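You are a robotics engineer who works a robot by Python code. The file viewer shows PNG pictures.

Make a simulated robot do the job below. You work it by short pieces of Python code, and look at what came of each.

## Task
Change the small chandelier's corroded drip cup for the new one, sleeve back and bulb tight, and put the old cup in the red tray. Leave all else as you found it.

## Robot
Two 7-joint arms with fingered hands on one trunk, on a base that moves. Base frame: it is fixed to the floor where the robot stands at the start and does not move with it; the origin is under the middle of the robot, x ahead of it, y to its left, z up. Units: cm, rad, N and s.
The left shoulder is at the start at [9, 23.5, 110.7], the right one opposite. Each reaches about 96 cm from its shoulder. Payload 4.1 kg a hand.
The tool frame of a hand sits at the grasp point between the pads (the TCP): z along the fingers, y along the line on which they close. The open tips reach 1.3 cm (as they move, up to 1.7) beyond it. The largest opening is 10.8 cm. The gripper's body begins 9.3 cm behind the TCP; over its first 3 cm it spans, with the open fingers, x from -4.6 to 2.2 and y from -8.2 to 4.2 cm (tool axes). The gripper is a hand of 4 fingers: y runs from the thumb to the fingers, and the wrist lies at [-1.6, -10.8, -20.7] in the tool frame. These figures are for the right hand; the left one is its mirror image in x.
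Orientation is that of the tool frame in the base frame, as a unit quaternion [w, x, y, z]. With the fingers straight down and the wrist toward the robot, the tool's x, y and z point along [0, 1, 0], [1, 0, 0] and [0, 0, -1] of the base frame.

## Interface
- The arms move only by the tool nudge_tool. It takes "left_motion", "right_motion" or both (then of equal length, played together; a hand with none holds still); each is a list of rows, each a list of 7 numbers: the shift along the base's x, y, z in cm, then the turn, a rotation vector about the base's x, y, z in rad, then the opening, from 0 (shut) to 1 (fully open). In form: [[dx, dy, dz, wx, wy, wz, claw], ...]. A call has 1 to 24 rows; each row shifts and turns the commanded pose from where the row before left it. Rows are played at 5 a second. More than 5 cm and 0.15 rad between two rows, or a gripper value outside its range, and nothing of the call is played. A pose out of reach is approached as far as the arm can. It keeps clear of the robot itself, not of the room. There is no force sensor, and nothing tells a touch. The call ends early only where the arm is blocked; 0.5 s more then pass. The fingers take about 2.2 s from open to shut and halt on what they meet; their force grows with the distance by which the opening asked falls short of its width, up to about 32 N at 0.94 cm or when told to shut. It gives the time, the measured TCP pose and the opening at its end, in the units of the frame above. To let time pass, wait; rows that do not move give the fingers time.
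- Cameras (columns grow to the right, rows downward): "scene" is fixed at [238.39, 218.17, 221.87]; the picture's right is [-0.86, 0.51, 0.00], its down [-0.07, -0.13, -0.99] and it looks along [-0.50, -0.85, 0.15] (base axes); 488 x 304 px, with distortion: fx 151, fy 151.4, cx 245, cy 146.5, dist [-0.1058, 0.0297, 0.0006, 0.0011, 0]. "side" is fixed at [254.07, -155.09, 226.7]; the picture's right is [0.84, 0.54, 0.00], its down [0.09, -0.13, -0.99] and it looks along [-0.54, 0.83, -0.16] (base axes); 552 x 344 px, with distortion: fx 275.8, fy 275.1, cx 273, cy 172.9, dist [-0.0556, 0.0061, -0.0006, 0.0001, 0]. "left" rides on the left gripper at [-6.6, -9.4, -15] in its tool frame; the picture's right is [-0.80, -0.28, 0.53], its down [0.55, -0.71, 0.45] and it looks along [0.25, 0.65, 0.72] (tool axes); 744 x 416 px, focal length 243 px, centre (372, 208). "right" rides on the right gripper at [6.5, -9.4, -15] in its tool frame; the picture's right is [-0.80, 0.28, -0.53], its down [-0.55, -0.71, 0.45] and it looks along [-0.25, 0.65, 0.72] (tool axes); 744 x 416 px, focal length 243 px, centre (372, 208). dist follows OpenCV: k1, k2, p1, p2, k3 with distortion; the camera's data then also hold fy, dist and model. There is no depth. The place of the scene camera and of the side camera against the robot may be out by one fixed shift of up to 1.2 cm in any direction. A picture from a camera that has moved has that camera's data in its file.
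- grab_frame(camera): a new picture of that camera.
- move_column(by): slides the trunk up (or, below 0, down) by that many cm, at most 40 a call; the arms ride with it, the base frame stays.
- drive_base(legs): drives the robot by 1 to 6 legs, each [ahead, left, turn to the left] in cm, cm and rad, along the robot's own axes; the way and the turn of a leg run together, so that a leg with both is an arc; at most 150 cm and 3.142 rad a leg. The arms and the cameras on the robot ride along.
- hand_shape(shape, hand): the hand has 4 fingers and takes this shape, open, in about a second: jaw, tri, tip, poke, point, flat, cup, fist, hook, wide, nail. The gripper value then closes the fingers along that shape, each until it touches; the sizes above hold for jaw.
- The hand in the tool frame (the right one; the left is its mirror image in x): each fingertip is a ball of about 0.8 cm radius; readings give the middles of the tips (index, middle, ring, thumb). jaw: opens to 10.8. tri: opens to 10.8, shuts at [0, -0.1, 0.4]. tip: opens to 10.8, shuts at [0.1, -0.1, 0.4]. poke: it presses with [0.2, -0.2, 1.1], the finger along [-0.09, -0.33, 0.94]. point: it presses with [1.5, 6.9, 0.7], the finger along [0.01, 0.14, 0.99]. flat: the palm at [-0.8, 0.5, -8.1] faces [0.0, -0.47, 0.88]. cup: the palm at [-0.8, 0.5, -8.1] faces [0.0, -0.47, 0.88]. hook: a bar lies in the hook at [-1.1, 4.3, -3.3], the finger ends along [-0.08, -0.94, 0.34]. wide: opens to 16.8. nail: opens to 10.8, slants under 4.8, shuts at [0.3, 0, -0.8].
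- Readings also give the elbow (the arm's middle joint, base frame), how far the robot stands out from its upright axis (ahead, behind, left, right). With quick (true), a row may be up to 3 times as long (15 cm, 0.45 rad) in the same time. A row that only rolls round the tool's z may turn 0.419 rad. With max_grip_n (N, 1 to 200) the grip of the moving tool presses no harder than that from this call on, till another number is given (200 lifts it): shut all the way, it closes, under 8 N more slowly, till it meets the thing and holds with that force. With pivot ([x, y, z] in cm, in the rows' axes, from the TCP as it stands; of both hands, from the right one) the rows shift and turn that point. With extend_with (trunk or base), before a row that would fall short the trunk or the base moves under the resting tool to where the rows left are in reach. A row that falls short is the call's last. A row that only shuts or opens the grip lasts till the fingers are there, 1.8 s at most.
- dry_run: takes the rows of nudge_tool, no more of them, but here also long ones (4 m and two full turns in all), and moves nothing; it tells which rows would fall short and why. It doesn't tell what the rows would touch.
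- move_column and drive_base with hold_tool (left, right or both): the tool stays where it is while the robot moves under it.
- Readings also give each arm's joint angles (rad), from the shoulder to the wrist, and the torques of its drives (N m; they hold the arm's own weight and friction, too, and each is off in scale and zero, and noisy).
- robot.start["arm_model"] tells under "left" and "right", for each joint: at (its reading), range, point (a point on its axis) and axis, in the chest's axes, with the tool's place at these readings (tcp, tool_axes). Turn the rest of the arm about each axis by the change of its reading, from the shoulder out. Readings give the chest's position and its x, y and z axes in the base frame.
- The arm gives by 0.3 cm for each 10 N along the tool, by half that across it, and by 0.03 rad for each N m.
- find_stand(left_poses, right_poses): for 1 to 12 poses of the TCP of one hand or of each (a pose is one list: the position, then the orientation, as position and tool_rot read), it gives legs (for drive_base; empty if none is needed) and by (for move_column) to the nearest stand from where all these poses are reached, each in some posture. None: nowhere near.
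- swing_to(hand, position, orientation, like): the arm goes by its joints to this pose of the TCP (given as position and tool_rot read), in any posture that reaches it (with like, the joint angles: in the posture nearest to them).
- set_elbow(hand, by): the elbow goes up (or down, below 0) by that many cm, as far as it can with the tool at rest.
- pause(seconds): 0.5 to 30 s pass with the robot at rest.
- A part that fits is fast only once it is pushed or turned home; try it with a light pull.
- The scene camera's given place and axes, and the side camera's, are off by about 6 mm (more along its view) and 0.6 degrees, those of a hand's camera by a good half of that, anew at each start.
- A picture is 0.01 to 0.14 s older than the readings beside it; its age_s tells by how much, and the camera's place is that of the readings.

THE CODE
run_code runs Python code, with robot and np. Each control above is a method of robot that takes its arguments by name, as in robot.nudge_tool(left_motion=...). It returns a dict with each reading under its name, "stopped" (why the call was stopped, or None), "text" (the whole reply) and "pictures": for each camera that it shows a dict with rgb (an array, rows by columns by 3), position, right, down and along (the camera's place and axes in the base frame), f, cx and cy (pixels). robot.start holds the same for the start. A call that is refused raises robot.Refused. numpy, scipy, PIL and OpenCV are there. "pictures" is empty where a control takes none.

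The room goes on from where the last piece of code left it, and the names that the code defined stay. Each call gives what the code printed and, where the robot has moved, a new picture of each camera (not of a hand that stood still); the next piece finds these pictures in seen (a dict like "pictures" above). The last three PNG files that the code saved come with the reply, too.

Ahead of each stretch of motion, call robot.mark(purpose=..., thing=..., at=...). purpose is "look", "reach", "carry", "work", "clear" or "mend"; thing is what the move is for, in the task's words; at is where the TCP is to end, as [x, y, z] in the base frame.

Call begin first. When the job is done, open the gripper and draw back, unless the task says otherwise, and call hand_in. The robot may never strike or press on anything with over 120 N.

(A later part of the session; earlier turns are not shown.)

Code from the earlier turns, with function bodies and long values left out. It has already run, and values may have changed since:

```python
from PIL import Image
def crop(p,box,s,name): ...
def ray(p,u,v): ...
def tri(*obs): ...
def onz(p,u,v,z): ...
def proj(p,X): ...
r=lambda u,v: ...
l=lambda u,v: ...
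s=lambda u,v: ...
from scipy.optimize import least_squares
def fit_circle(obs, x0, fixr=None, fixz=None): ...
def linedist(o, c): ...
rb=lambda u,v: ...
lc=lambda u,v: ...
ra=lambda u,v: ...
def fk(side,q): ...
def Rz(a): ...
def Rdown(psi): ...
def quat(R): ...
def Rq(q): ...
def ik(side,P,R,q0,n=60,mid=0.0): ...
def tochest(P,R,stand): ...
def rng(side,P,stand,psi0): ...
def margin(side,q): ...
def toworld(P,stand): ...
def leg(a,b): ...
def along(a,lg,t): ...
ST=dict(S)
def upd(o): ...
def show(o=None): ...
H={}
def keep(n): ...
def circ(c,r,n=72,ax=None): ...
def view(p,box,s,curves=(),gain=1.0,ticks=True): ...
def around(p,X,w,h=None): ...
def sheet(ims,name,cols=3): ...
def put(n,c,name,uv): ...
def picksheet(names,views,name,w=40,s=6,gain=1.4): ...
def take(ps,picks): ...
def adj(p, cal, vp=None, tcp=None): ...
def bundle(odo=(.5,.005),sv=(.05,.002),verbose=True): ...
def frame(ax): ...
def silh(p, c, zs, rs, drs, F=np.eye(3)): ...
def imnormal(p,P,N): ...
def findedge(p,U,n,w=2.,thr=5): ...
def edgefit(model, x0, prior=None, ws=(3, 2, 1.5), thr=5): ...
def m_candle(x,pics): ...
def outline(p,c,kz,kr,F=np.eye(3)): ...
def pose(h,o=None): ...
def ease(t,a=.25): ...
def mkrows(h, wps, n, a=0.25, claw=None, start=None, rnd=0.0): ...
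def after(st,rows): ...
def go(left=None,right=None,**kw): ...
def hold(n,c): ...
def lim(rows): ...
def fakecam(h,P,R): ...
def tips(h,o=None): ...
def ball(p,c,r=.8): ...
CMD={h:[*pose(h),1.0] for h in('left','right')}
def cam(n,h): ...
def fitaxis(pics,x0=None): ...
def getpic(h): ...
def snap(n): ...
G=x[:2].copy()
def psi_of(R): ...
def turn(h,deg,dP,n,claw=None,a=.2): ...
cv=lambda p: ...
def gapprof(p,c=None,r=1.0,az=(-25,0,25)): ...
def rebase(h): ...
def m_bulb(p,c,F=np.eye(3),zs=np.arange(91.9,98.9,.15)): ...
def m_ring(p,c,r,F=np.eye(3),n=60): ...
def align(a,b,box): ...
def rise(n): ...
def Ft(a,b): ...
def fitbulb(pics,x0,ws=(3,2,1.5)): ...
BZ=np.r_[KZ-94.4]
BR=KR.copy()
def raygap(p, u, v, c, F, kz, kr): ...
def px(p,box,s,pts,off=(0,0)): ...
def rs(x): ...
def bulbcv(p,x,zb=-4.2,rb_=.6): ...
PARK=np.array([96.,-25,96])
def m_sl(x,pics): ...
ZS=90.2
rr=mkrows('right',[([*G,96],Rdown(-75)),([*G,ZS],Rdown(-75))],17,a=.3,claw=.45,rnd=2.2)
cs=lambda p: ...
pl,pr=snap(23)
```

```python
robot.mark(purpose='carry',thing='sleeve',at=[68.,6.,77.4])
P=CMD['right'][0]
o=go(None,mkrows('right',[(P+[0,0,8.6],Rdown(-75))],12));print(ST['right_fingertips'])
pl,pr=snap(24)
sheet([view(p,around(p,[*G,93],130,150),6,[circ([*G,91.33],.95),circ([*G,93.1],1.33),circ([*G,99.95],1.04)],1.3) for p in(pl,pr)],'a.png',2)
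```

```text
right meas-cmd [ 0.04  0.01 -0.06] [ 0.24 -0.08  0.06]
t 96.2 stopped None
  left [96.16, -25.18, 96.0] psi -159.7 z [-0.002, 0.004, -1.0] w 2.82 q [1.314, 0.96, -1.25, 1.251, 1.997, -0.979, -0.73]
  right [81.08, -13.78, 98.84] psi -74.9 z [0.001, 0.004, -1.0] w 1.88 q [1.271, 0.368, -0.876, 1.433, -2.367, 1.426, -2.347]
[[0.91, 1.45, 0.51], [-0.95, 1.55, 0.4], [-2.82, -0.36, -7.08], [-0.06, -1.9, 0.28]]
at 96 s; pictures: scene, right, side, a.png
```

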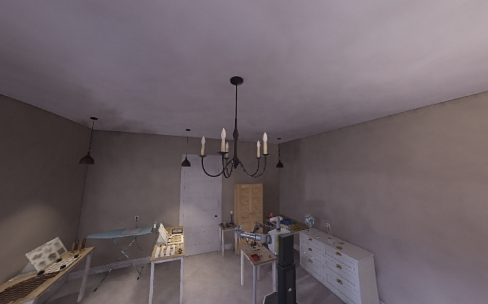

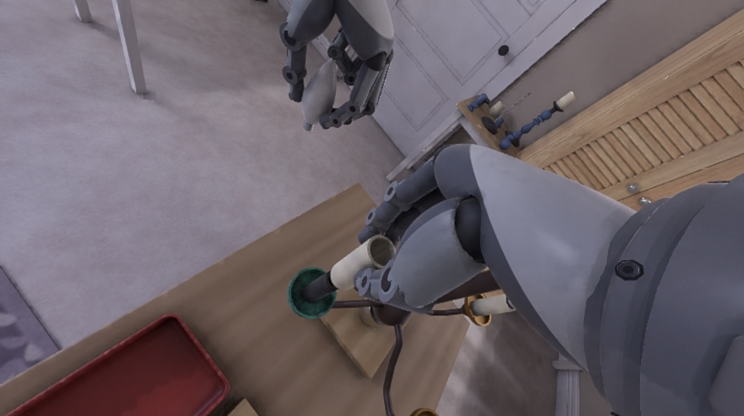

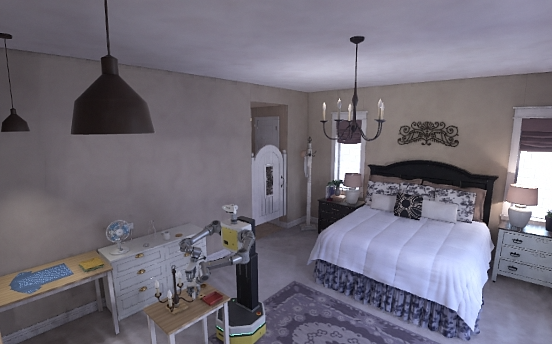

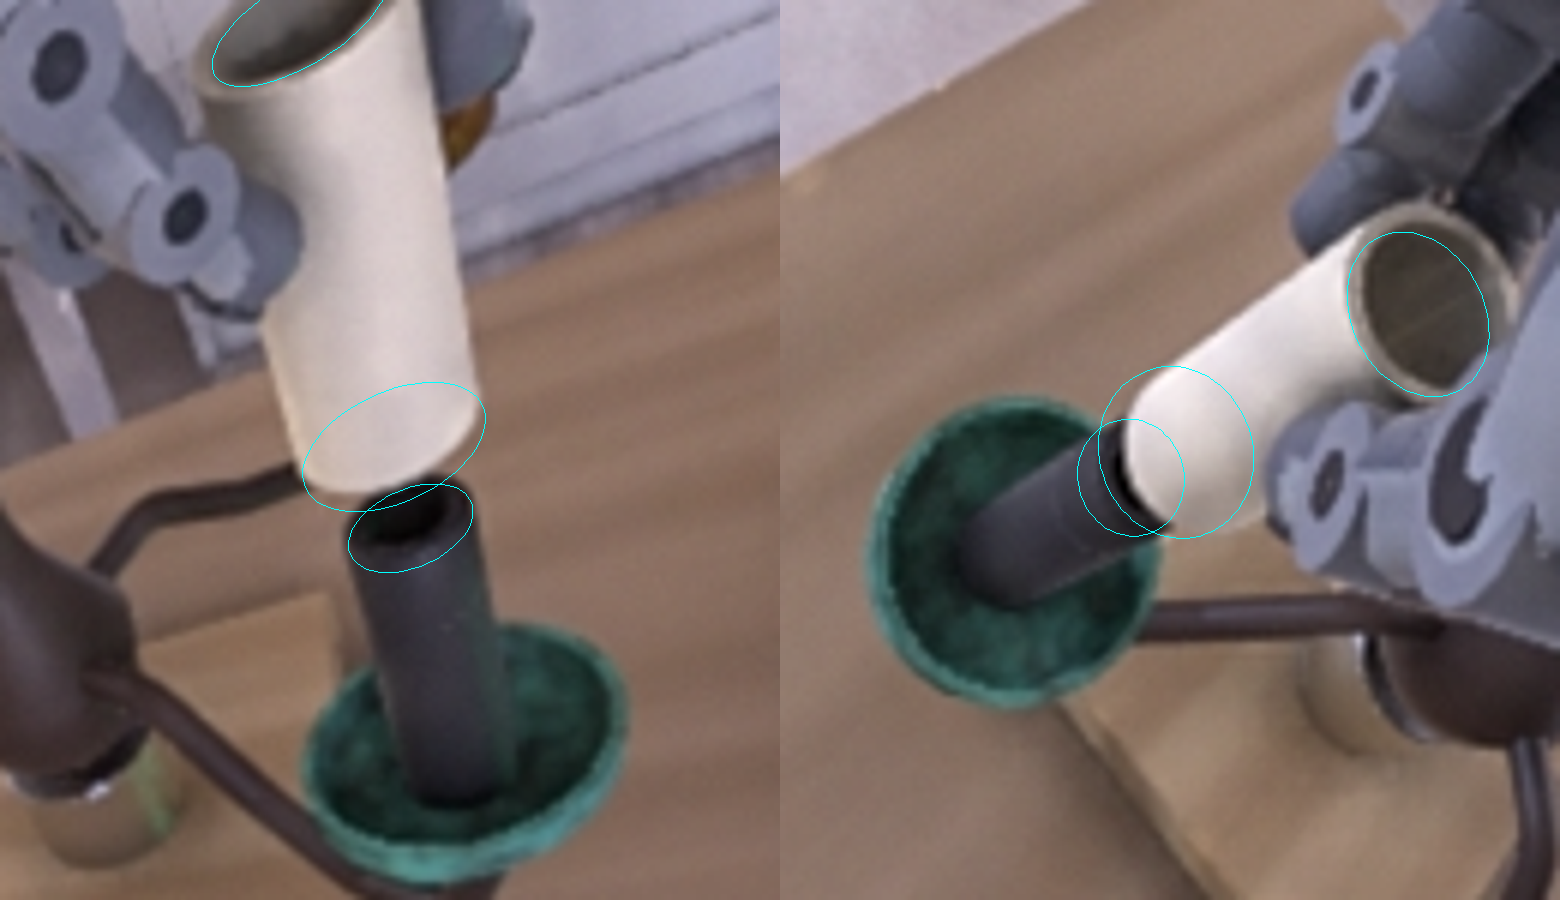

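```python
def facing(m,p,c,F,sign):
    p_,P,N,ok=m;w=np.array(p['position'])-c;w-=F[:,2]*(w@F[:,2]);w/=np.linalg.norm(w);D=P-c;D/=np.linalg.norm(D,axis=1)[:,None]
    return p_,P,N,ok&(sign*(D@w)>.1)
def m_sleeve(x,pics,Ls=None):
    out=[];F=Ft(x[3],x[4]);c=np.array(x[:3]);Ls=Ls or x[5];zz=np.arange(-Ls*0-6.1,-2.4,.15)
    for p in pics:
        cb=c-F[:,2]*Ls
        out+=[m_ring(p,c,1.05,F),(p,*silh(p,c,zz,1.32+0*zz,0*zz,F)),facing(m_ring(p,cb,1.32,F),p,cb,F,1)]
    return out
xs,e,n=edgefit(lambda x:m_sleeve(x,[pl,pr]),[81,-13.9,100,0,0,6.5],ws=(3,2,1.5));print('sleeve',xs,np.degrees(xs[3:5]),e,n)
def m_sock(x,pics,z0=87.4,z1=90.6):
    zz=np.arange(z0,z1,.15);return [(p,*silh(p,[x[0],x[1],0],zz,x[2]+0*zz,0*zz)) for p in pics]
print('socket',edgefit(lambda x:m_sock(x,[pl,pr]),[*G,.95],ws=(2,1.5)))
def slcv(p,x):
    F=Ft(x[3],x[4]);return [circ(x[:3],1.05,48,F),circ(x[:3]-F[:,2]*x[5],1.32,48,F)]+outline(p,x[:3],[-x[5],0],[1.32,1.32],F)
sheet([view(p,around(p,[*G,93],130,150),6,slcv(p,xs),1.3) for p in(pl,pr)],'a.png',2)
PBk=np.array([96.15,-25.1,95])
sheet([view(cam(n,'right'),around(cam(n,'right'),PBk,70,90),10,(),1.5) for n in(23,24)],'b.png',2)
```

```text
sleeve [ 81.14 -13.87 100.17   0.08  -0.     6.92] [ 4.31 -0.11] 0.29141633811271284 233
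socket (array([ 80.85, -13.85,   1.02]), np.float64(0.37904972312691354), 87)
at 96 s; pictures: a.png, b.png
```

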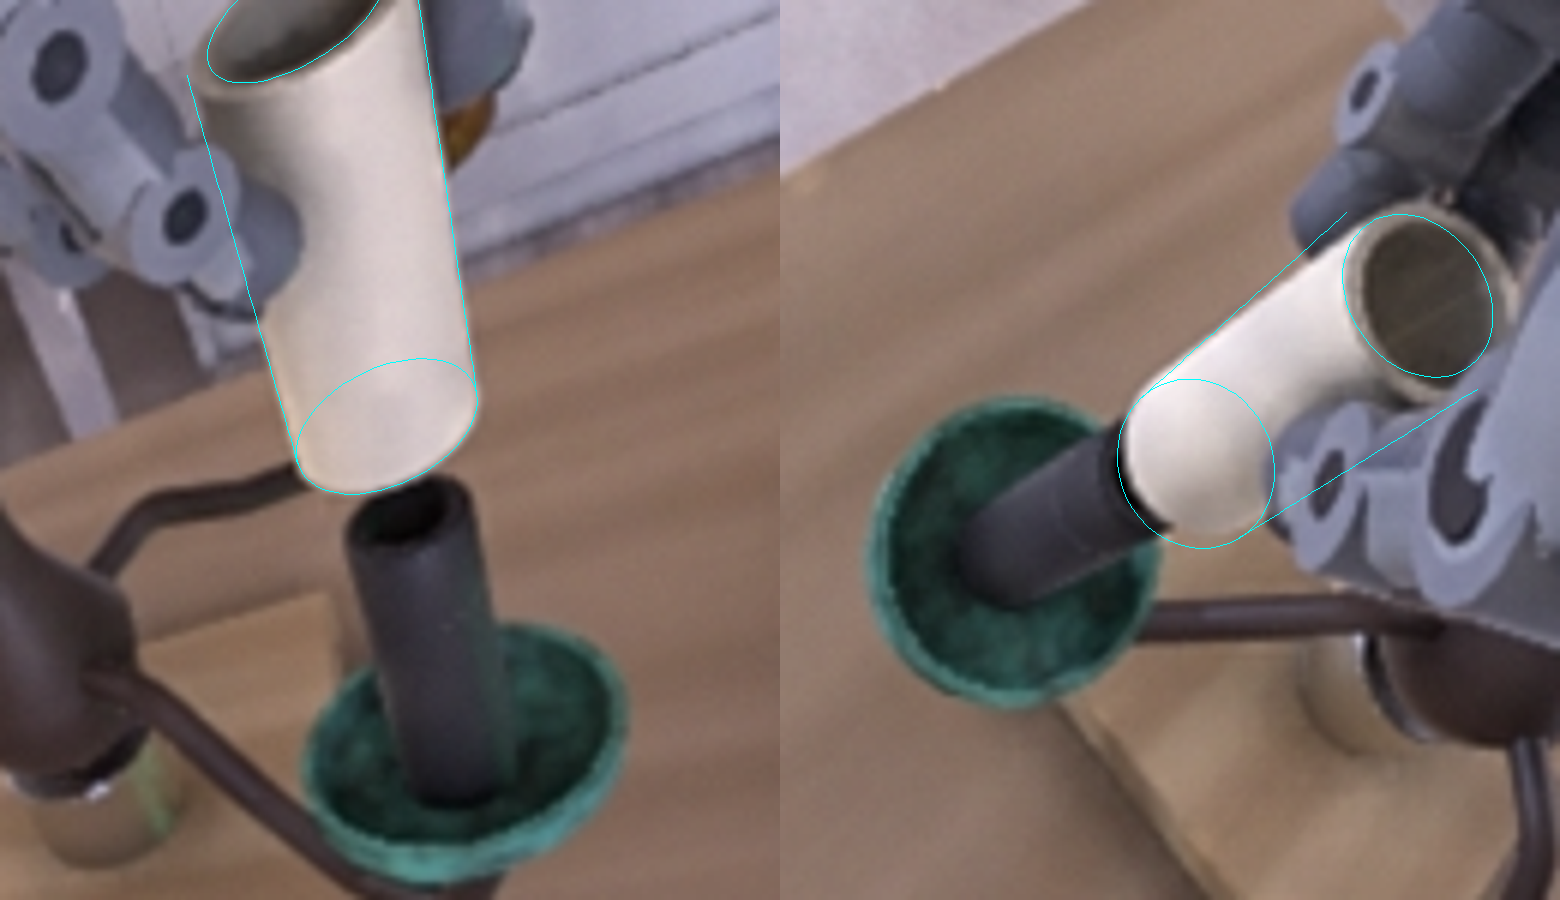

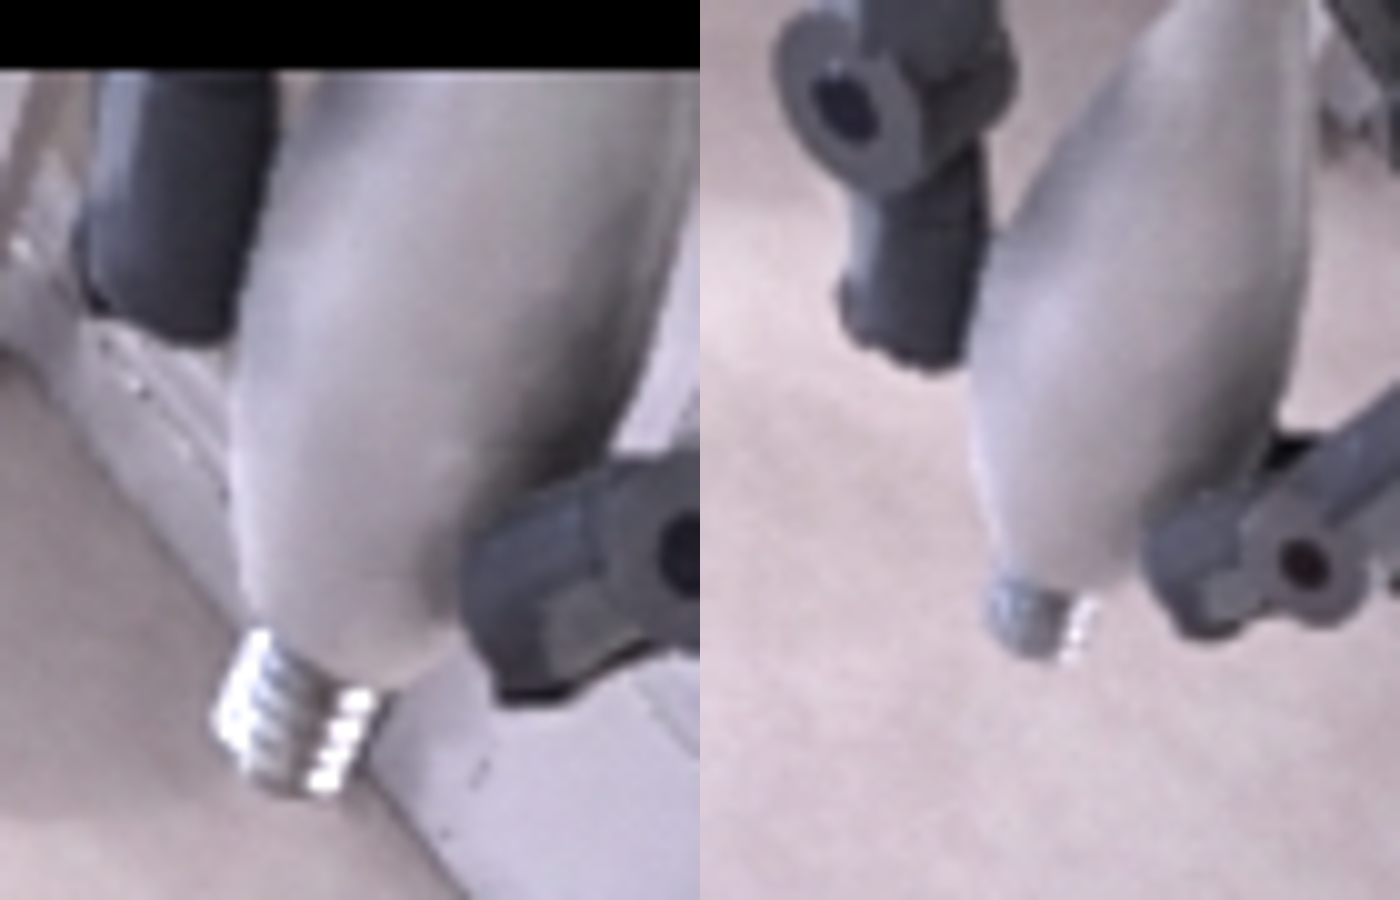

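```python
def ringgap(p,u,v,c,F,r):
    o,d=ray(p,u,v);o=F.T@(o-c);d=F.T@d;t=-o[2]/d[2];return np.hypot(*(o+t*d)[:2])-r
bl=around(pl,[*G,93],130,150);br=around(pr,[*G,93],130,150)
top=px(pr,br,6,[(1363,280),(1380,238),(1410,222),(1450,228),(1485,265),(1497,310),(1470,372),(1430,382),(1390,355),(1368,315)],(780,0))+px(pl,bl,6,[(212,55),(240,82),(290,72),(340,42),(380,0)])
sid=px(pr,br,6,[(1350,235),(1250,312),(1160,378)],(780,0))+px(pl,bl,6,[(418,10),(450,200),(477,390),(265,320),(297,450)])
bot=px(pr,br,6,[(1135,405),(1126,445),(1140,495),(1175,527),(1225,535)],(780,0))+px(pl,bl,6,[(310,478),(350,493),(400,482),(450,450),(475,415)])
def rs(x):
    F=Ft(x[3],x[4]);c=x[:3]
    return [ringgap(*e,c,F,x[6]) for e in top]+[raygap(*e,c,F,[-9,3],[x[7],x[7]]) for e in sid]+[ringgap(*e,c-F[:,2]*x[5],F,x[7]) for e in bot]
o=least_squares(rs,[81,-13.9,100,0,0,6.5,1.05,1.3]);xs=o.x;print(xs,np.degrees(xs[3:5]),np.round(o.fun,2))
print('bottom',xs[:3]-Ft(*xs[3:5])[:,2]*xs[5],'tcp',pose('right')[0])
sheet([view(p,around(p,[*G,93],130,150),6,slcv(p,xs),1.3) for p in(pl,pr)],'a.png',2)
# bulb
p23,p24=cam(23,'right'),cam(24,'right');b23,b24=around(p23,PBk,70,90),around(p24,PBk,70,90);p21=cam(21,'left');b21=around(p21,PARK-[0,0,1],100,100)
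gl=px(p23,b23,10,[(280,130),(255,230),(232,380),(231,480),(240,570),(698,180),(665,300),(620,430),(440,660)])+px(p24,b24,10,[(1165,15),(1090,105),(1020,200),(975,330),(972,420),(985,520),(1312,100),(1308,230),(1290,350)],(700,0))+px(p21,b21,7,[(120,145),(180,140),(280,160),(350,192),(400,228),(435,295),(450,350),(442,400)])
ba=px(p23,b23,10,[(245,640),(215,700),(385,710),(355,770)])+px(p24,b24,10,[(990,590),(1095,620)],(700,0))
bb=px(p23,b23,10,[(225,745),(260,785),(310,798)])+px(p24,b24,10,[(995,640),(1030,660)],(700,0))+px(p21,b21,7,[(468,370),(474,400),(460,432)])
def rs(x):
    F=Ft(x[3],x[4]);return [raygap(*e,x[:3],F,BZ,BR-x[7]) for e in gl]+[raygap(*e,x[:3],F,[-6,-2.],[x[6],x[6]]) for e in ba]+[ringgap(*e,x[:3]+F[:,2]*x[5],F,x[6]) for e in bb]
o=least_squares(rs,[96.1,-25.1,96,0,0,-4.5,.6,0]);xb=o.x;print(xb,np.degrees(xb[3:5]),np.round(o.fun,2))
P,R=pose('left');print('bulb in tool',R.T@(xb[:3]-P),'axis',R.T@Ft(*xb[3:5])[:,2],'end',R.T@(xb[:3]+Ft(*xb[3:5])[:,2]*xb[5]-P))
sheet([view(p,around(p,PBk,70,100),7,bulbcv(p,xb,xb[5],xb[6]),1.5) for p in(p23,p24,p21)],'b.png',3)
```

```text
[ 81.   -13.93 100.11   0.04  -0.01   6.78   1.03   1.26] [ 2.45 -0.4 ] [-0.13 -0.08  0.    0.11  0.09  0.02 -0.03  0.01 -0.06 -0.12 -0.09 -0.    0.07  0.1   0.13 -0.06 -0.04  0.02  0.11  0.12  0.07 -0.08 -0.01 -0.02 -0.1  -0.12
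 -0.1   0.01 -0.    0.04  0.04  0.04  0.07]
bottom [ 80.71 -13.88  93.34] tcp [ 81.08 -13.78  98.84]
[ 95.97 -25.36  96.5    0.08   0.03  -4.88   0.59   0.05] [4.47 1.51] [ 0.16  0.08  0.11  0.12  0.07 -0.08 -0.12 -0.09 -0.03  0.02 -0.06 -0.06 -0.14 -0.15 -0.15  0.14  0.07  0.01 -0.03  0.02 -0.02 -0.    0.07  0.05  0.05 -0.03
  0.15  0.22  0.11  0.07 -0.04  0.13  0.29 -0.26  0.09 -0.07 -0.21 -0.06 -0.22 -0.2 ]
bulb in tool [ 0.1   0.24 -0.5 ] axis [-0.   -0.08 -1.  ] end [0.11 0.64 4.37]
at 96 s; pictures: a.png, b.png
```

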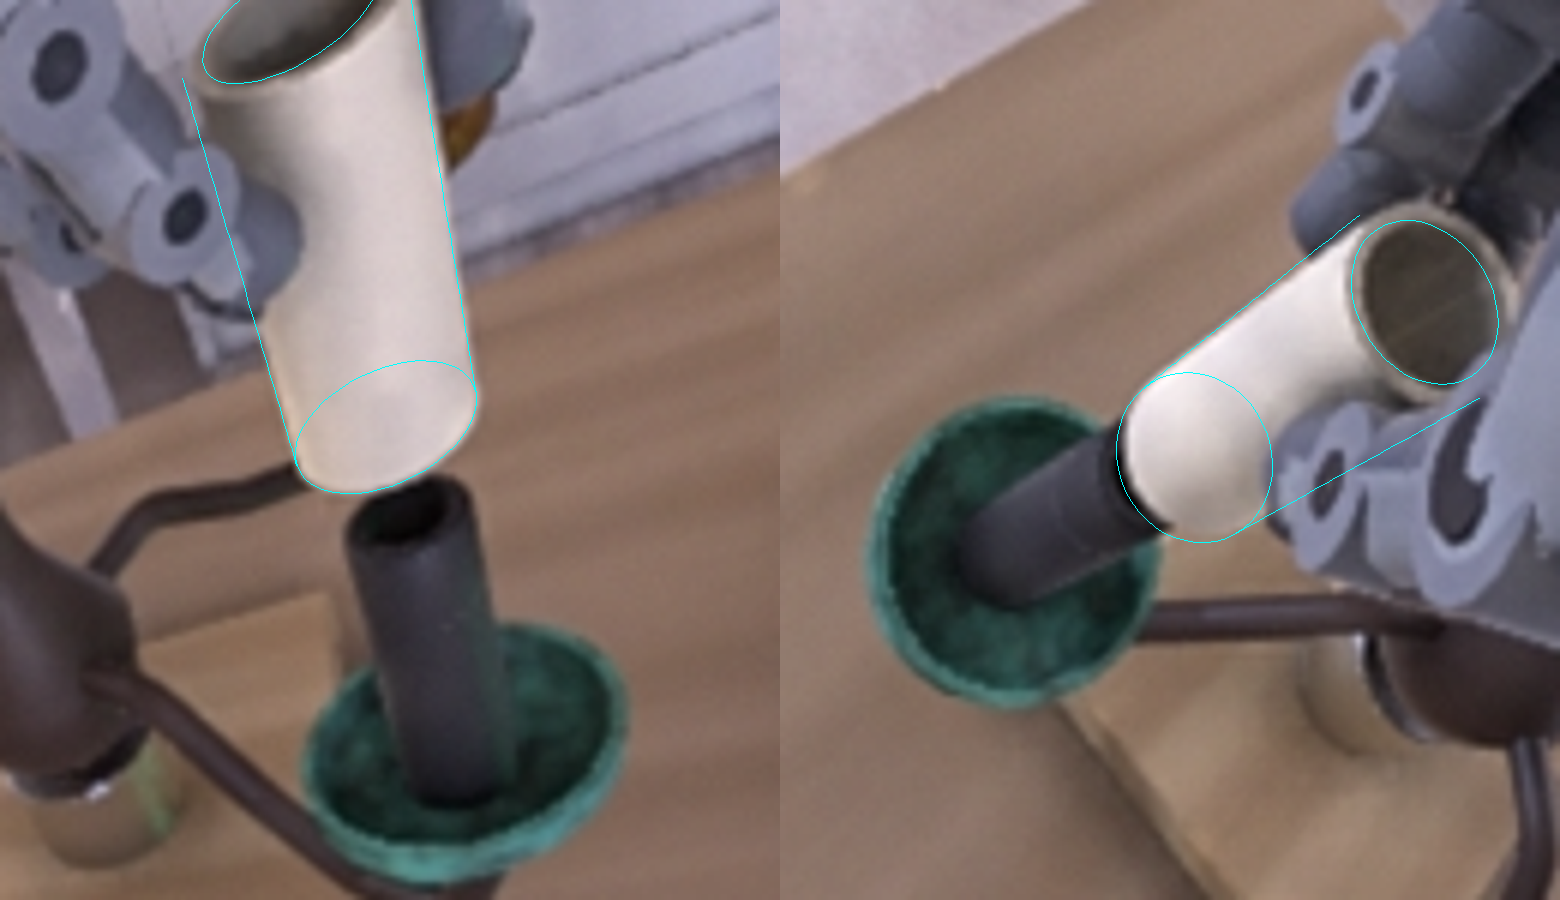

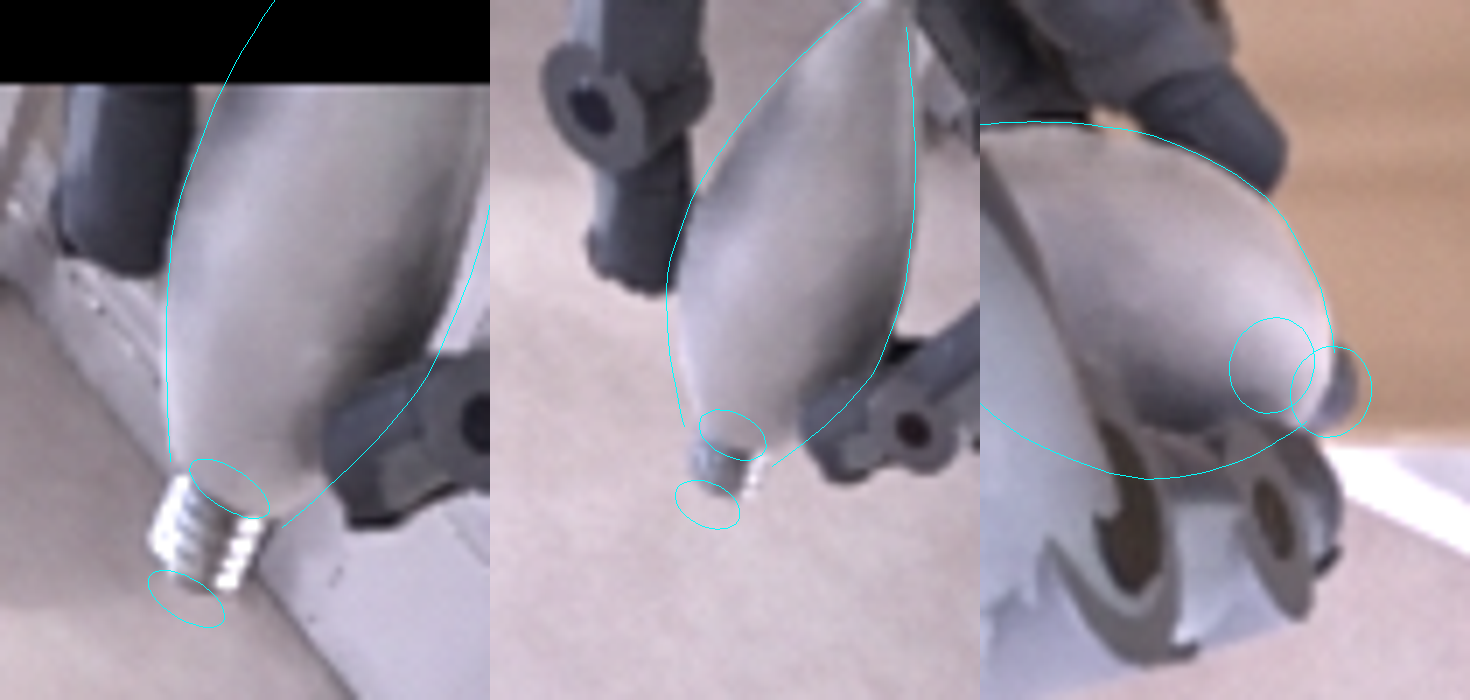

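```python
SP=np.array([73.5,9.5]);ZP=77.05
robot.mark(purpose='carry',thing='sleeve',at=[*SP.tolist(),ZP])
P=CMD['right'][0]
rr=mkrows('right',[(P+[-1.5,6,0],Rdown(-75)),([*SP,86],Rdown(-75)),([*SP,ZP],Rdown(-75))],22,a=.35,rnd=3.5);print(lim(rr))
t=robot.dry_run(right_motion=rr)['text'];print(t)
if t.startswith('every'):
    o=go(None,rr);print(ST['right_fingertips'],ST['right_joint torques'])
    pl,pr=snap(25)
    sheet([view(p,around(p,[*SP,74.5],110,110),7,[circ([*SP,71.6],1.3)],1.3) for p in(pl,pr)],'a.png',2)
```

```text
(np.float64(2.63), np.float64(0.0))
every row is in reach
right fingertips at the last pose, as now bent (base frame): [[74.7, 8.3, 76.5], [73.0, 7.7, 76.6], [70.6, 9.2, 84.1], [72.9, 11.3, 76.7]]
right meas-cmd [-0.16  0.07  0.27] [ 0.13 -0.1   0.06]
t 101.1 stopped None
  left [96.13, -25.15, 96.0] psi -159.7 z [-0.002, 0.004, -1.0] w 2.8 q [1.312, 0.956, -1.25, 1.244, 1.998, -0.983, -0.733]
  right [73.34, 9.57, 77.32] psi -74.9 z [0.002, 0.002, -1.0] w 1.91 q [0.796, 0.56, -1.21, 2.107, -2.81, 1.47, -1.929]
[[0.89, 1.5, 0.4], [-0.95, 1.55, 0.4], [-2.82, -0.36, -7.08], [-0.06, -1.9, 0.28]] [13.83, 3.58, 5.7, 4.46, 0.38, -0.17, 0.1]
at 101 s; pictures: scene, right, side, a.png
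```

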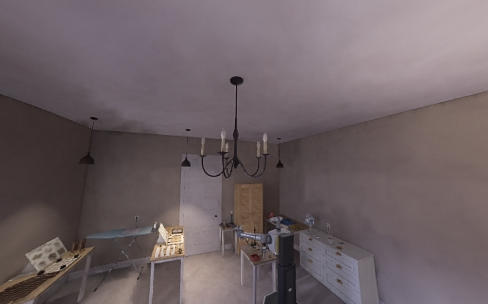

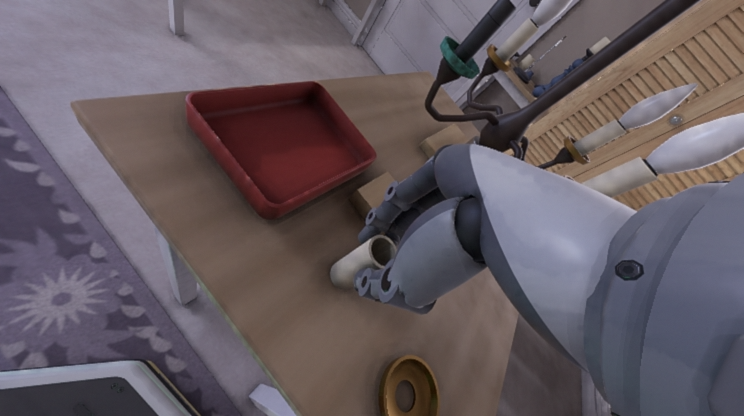

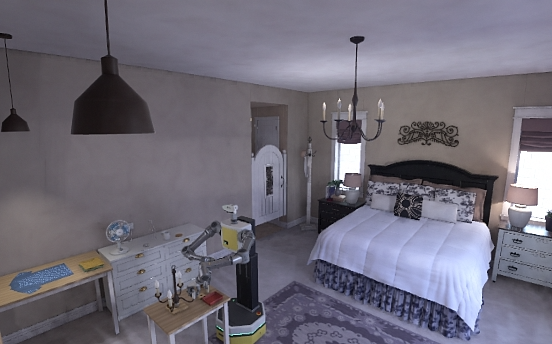

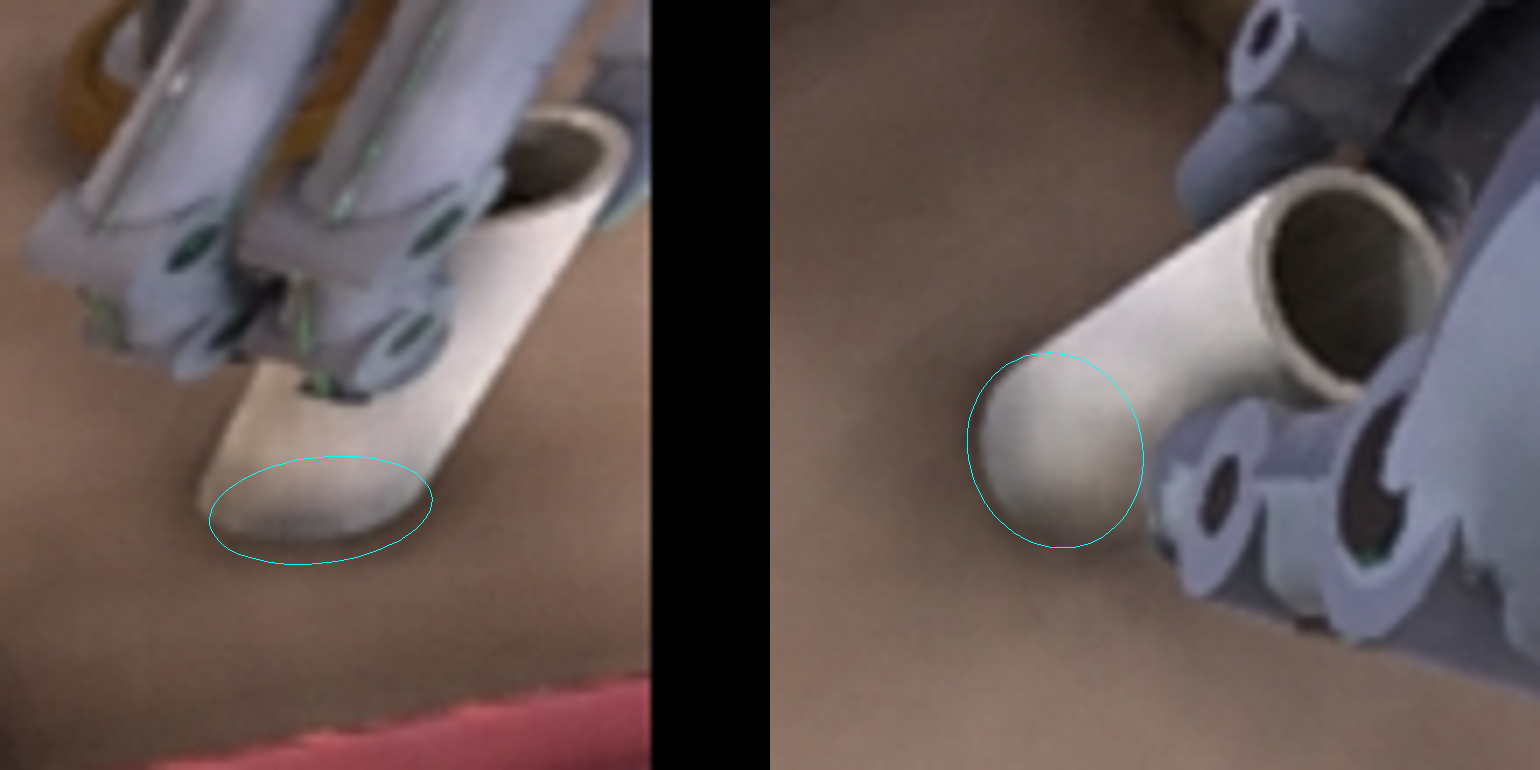

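```python
NC=np.array([63.1,13.7])
sheet([view(pr,around(pr,[*G,85],70,70),10,[circ([*G,85.5],2.95)],1.6),view(pl,around(pl,[*G,85],70,70),10,[circ([*G,85.5],2.95)],1.6)],'a.png',2)
vs=[cam(0,'left'),cam(1,'left'),cam(2,'right'),cam(3,'left'),cam(3,'right'),cam(25,'right')]
sheet([view(p,around(p,[*NC,72.2],84,84),6,(),1.7) for p in vs],'b.png',3)
```

```text
at 101 s; pictures: a.png, b.png
```

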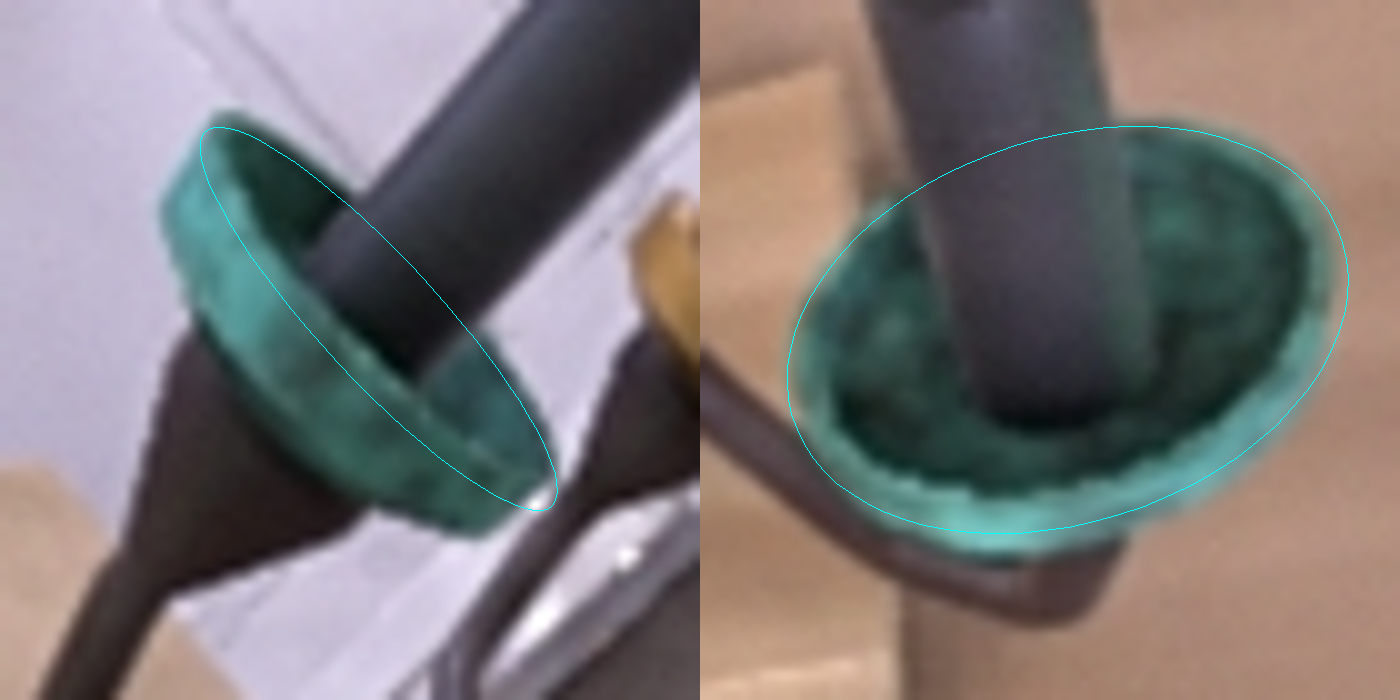

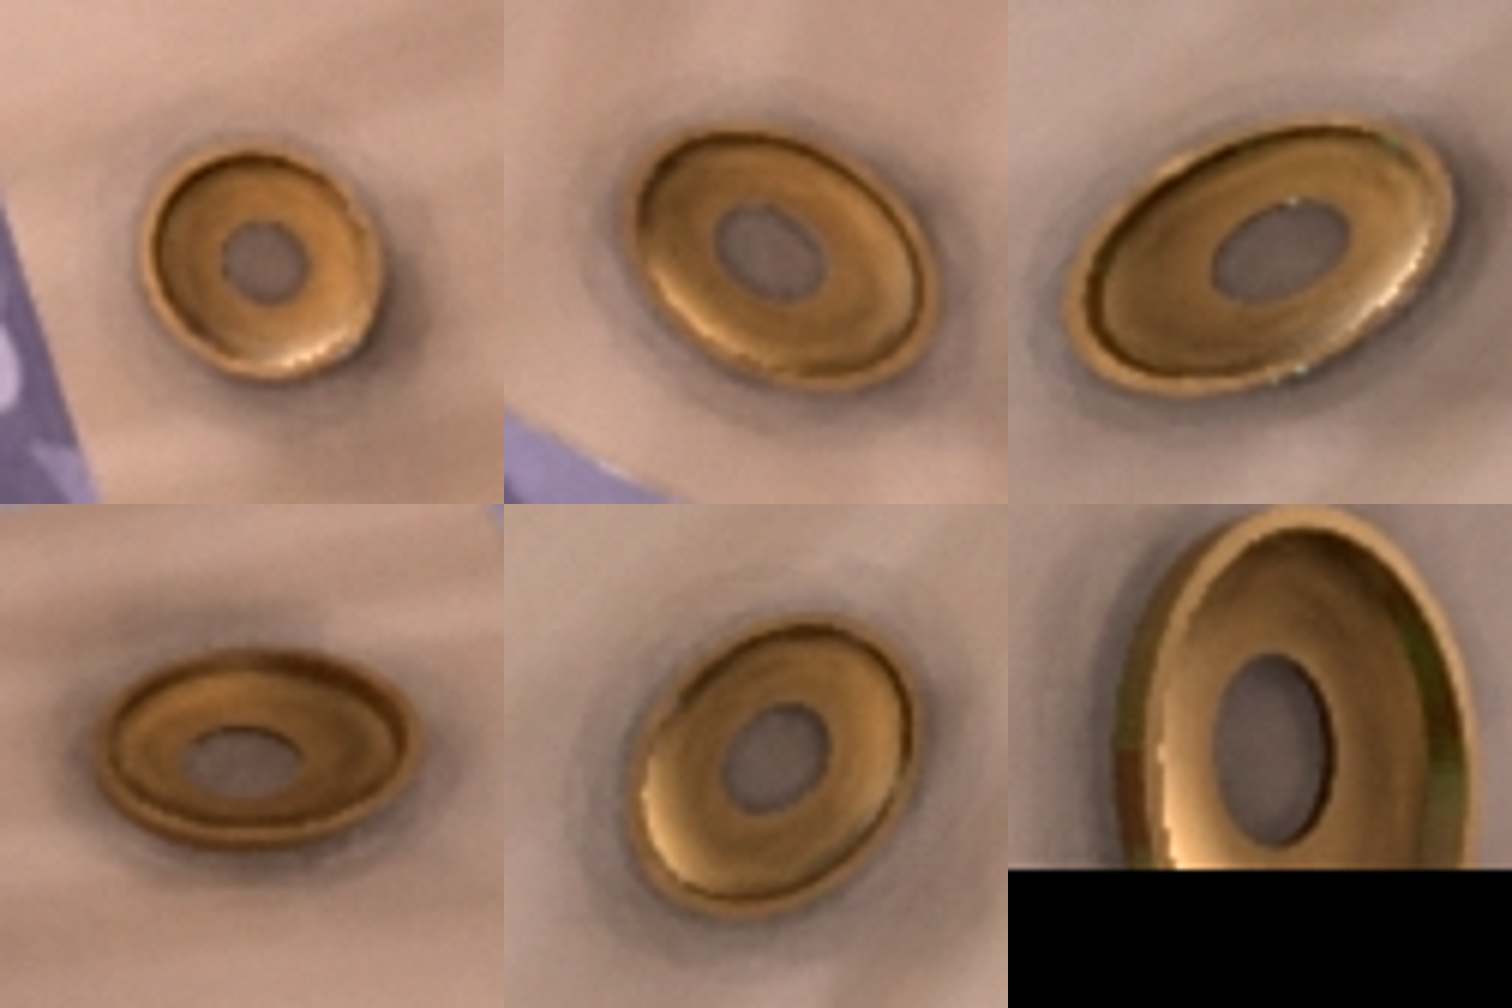

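```python
def m_nc(x,pics):
    out=[]
    for p in pics:out+=[m_ring(p,[x[0],x[1],x[2]],x[3]),m_ring(p,[x[0],x[1],x[4]],x[5],n=40)]
    return out
for sel in([0,1,2,3,4,5],[2,4,5]):
    x,e,n=edgefit(lambda x:m_nc(x,[vs[i] for i in sel]),[*NC,72.8,2.65,71.9,1.08],ws=(2,1.5,1.2),thr=4);print(x,e,n)
xn=x
sheet([view(p,around(p,[*NC,72.2],84,84),6,[circ(x[:3],x[3]),circ(x[:3],2.9),circ([x[0],x[1],x[4]],x[5])],1.7) for p in vs],'b.png',3)
TR=[onz(pr,u,v,74.75) for u,v in[(187,94),(317,82),(376,156),(272,207)]];print('tray',np.array(TR),np.mean(TR,0))
print(pl['position'],pr['position'])
rr=mkrows('right',[([*SP,84],Rdown(-75)),([*G,96],Rdown(-75)),([*G,85.6],Rdown(-75)),([*G,95],Rdown(-75)),([86,3,73.5],Rdown(-75)),([*NC,83],Rdown(-75)),([*NC,72.9],Rdown(-75))],24)
print(robot.dry_run(right_motion=rr)['text'])
```

```text
[62.88 13.5  73.09  2.63 72.09  1.09] 0.2869469838665556 545
[62.88 13.48 73.01  2.62 72.09  1.09] 0.22193910211267018 243
tray [[92.96  9.44 74.75]
 [91.   -4.52 74.75]
 [79.68 -2.87 74.75]
 [81.69 11.21 74.75]] [86.33  3.31 74.75]
[102.41 -15.64 111.24] [77.42 20.52 92.36]
right hand would fall short: row 24 (row 24: joint 5 at its end (1 is at the shoulder); short by 0.4 cm and 0.017 rad; another posture of the arm reaches the last pose; with extend_with the robot looks for a place from which the rows are in reach)
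right fingertips at the last pose, as now bent (base frame): [[64.3, 12.5, 72.5], [62.6, 12.0, 72.5], [60.2, 13.4, 80.0], [62.5, 15.6, 72.6]]
at 101 s; pictures: scene, side, b.png
```

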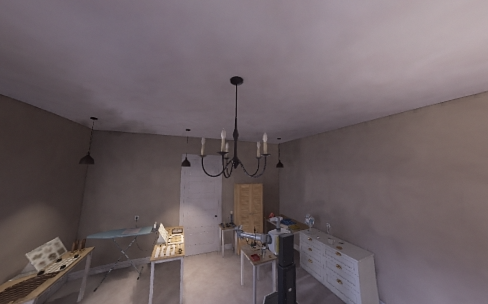

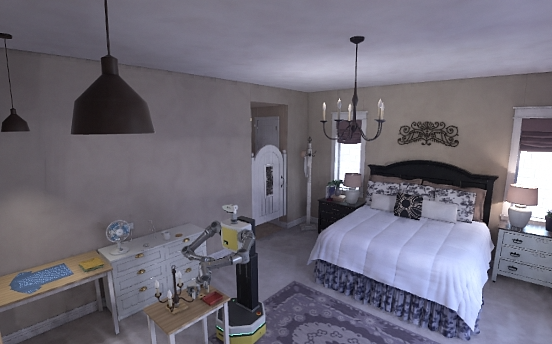

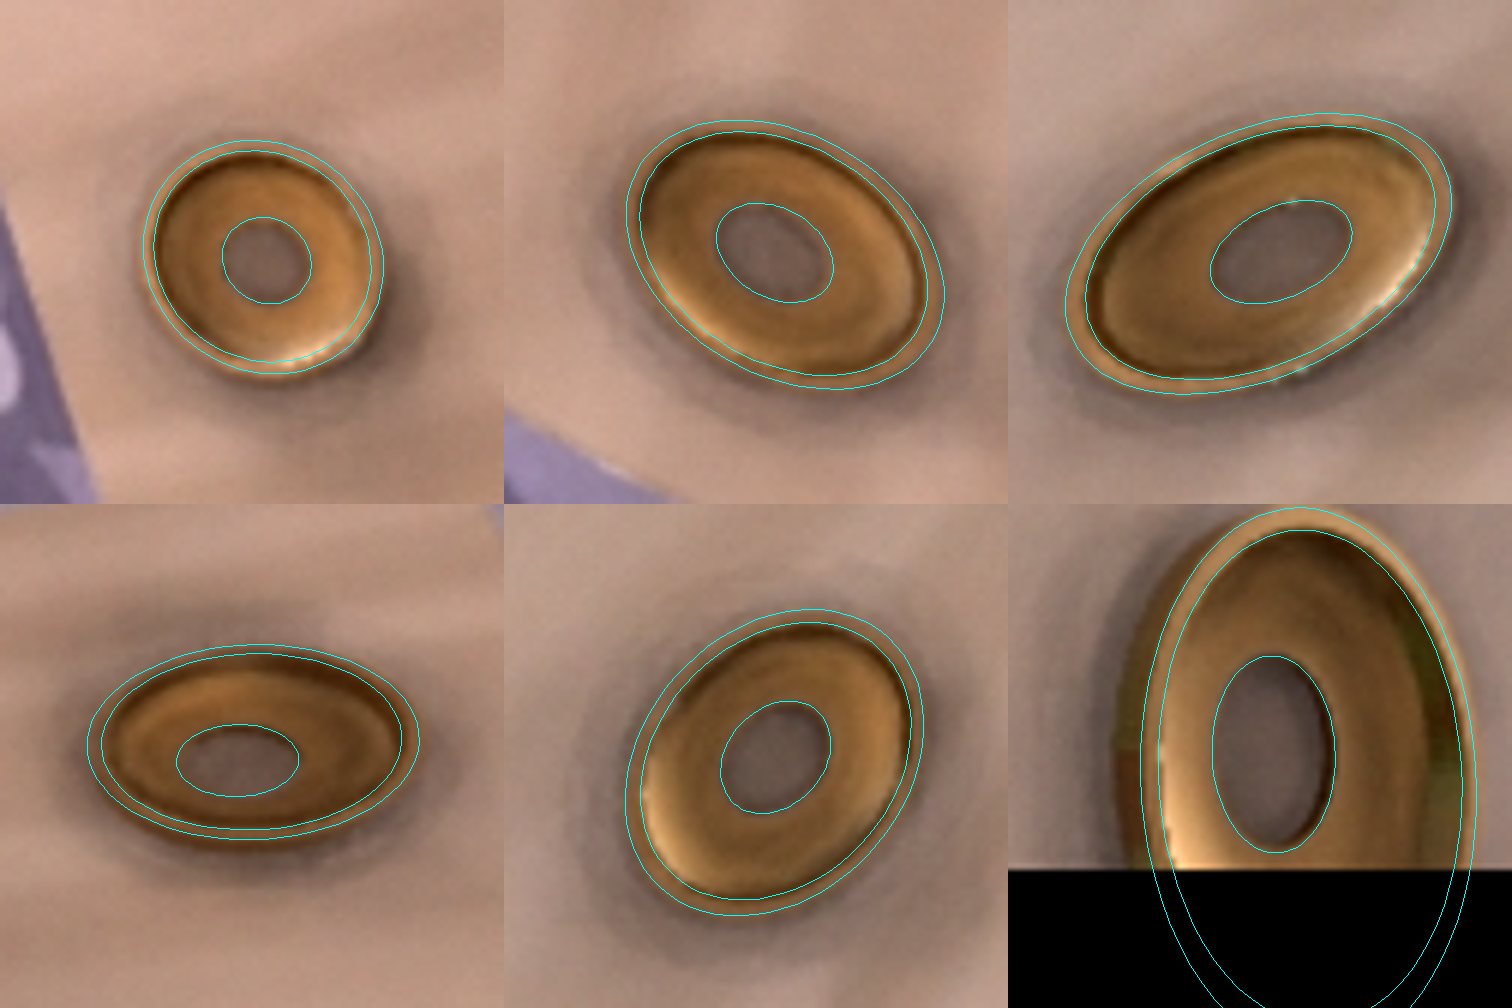

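```python
NC=np.array([62.88,13.49])
robot.mark(purpose='clear',thing='sleeve',at=[*SP.tolist(),83.])
o=go(None,hold(1,.42))
pl,pr=snap(26)
sheet([view(p,around(p,[*SP,74.5],110,110),6,[circ([*SP,71.85],1.3),circ([*SP,78.6],1.05)],1.3) for p in(pl,pr)],'b.png',2)
ZC=85.62
robot.mark(purpose='reach',thing='corroded drip cup',at=[*map(float,G),ZC])
G=np.array([80.9,-13.85])
rr=mkrows('right',[([*SP,84],Rdown(-75)),([78,-3,95],Rdown(-75)),([*G,95],Rdown(-75)),([*G,ZC+.05],Rdown(-75))],24,a=.25,rnd=3,claw=[.42]*5+list(np.linspace(.45,.74,9))+[.74]*10);print(lim(rr))
o=go(None,rr);print(ST['right_fingertips'])
pl,pr=snap(27)
cc=lambda p:[circ([*G,85.5],2.9),circ([*G,91.33],.97)]+[ball(p,c) for c in tips('right')[[0,1,3]]]
sheet([view(p,around(p,[*G,86],130,130),6,cc(p),1.3) for p in(pl,pr)],'a.png',2)
```

```text
right meas-cmd [-0.1  -0.09  0.05] [ 0.24 -0.08  0.06]
t 103.0 stopped None
  left [96.14, -25.17, 96.0] psi -159.7 z [-0.002, 0.004, -1.0] w 2.8 q [1.312, 0.958, -1.25, 1.246, 1.998, -0.983, -0.733]
  right [73.4, 9.41, 77.1] psi -74.9 z [0.001, 0.004, -1.0] w 4.39 q [0.794, 0.56, -1.211, 2.103, -2.812, 1.468, -1.929]
(np.float64(2.49), np.float64(0.0))
right meas-cmd [0.03 0.1  0.02] [0.23 0.03 0.06]
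t 108.3 stopped None
  left [96.15, -25.17, 95.99] psi -159.7 z [-0.002, 0.004, -1.0] w 2.96 q [1.316, 0.962, -1.25, 1.253, 1.997, -0.983, -0.728]
  right [80.93, -13.75, 85.69] psi -74.9 z [-0.001, 0.004, -1.0] w 8.37 q [1.114, 0.323, -0.988, 1.354, -2.503, 1.23, -2.325]
[[0.96, 4.78, 0.5], [-0.94, 4.62, 0.52], [-2.68, -0.73, -5.97], [-0.57, -4.76, 0.28]]
at 108 s; pictures: scene, right, side, b.png, a.png
```

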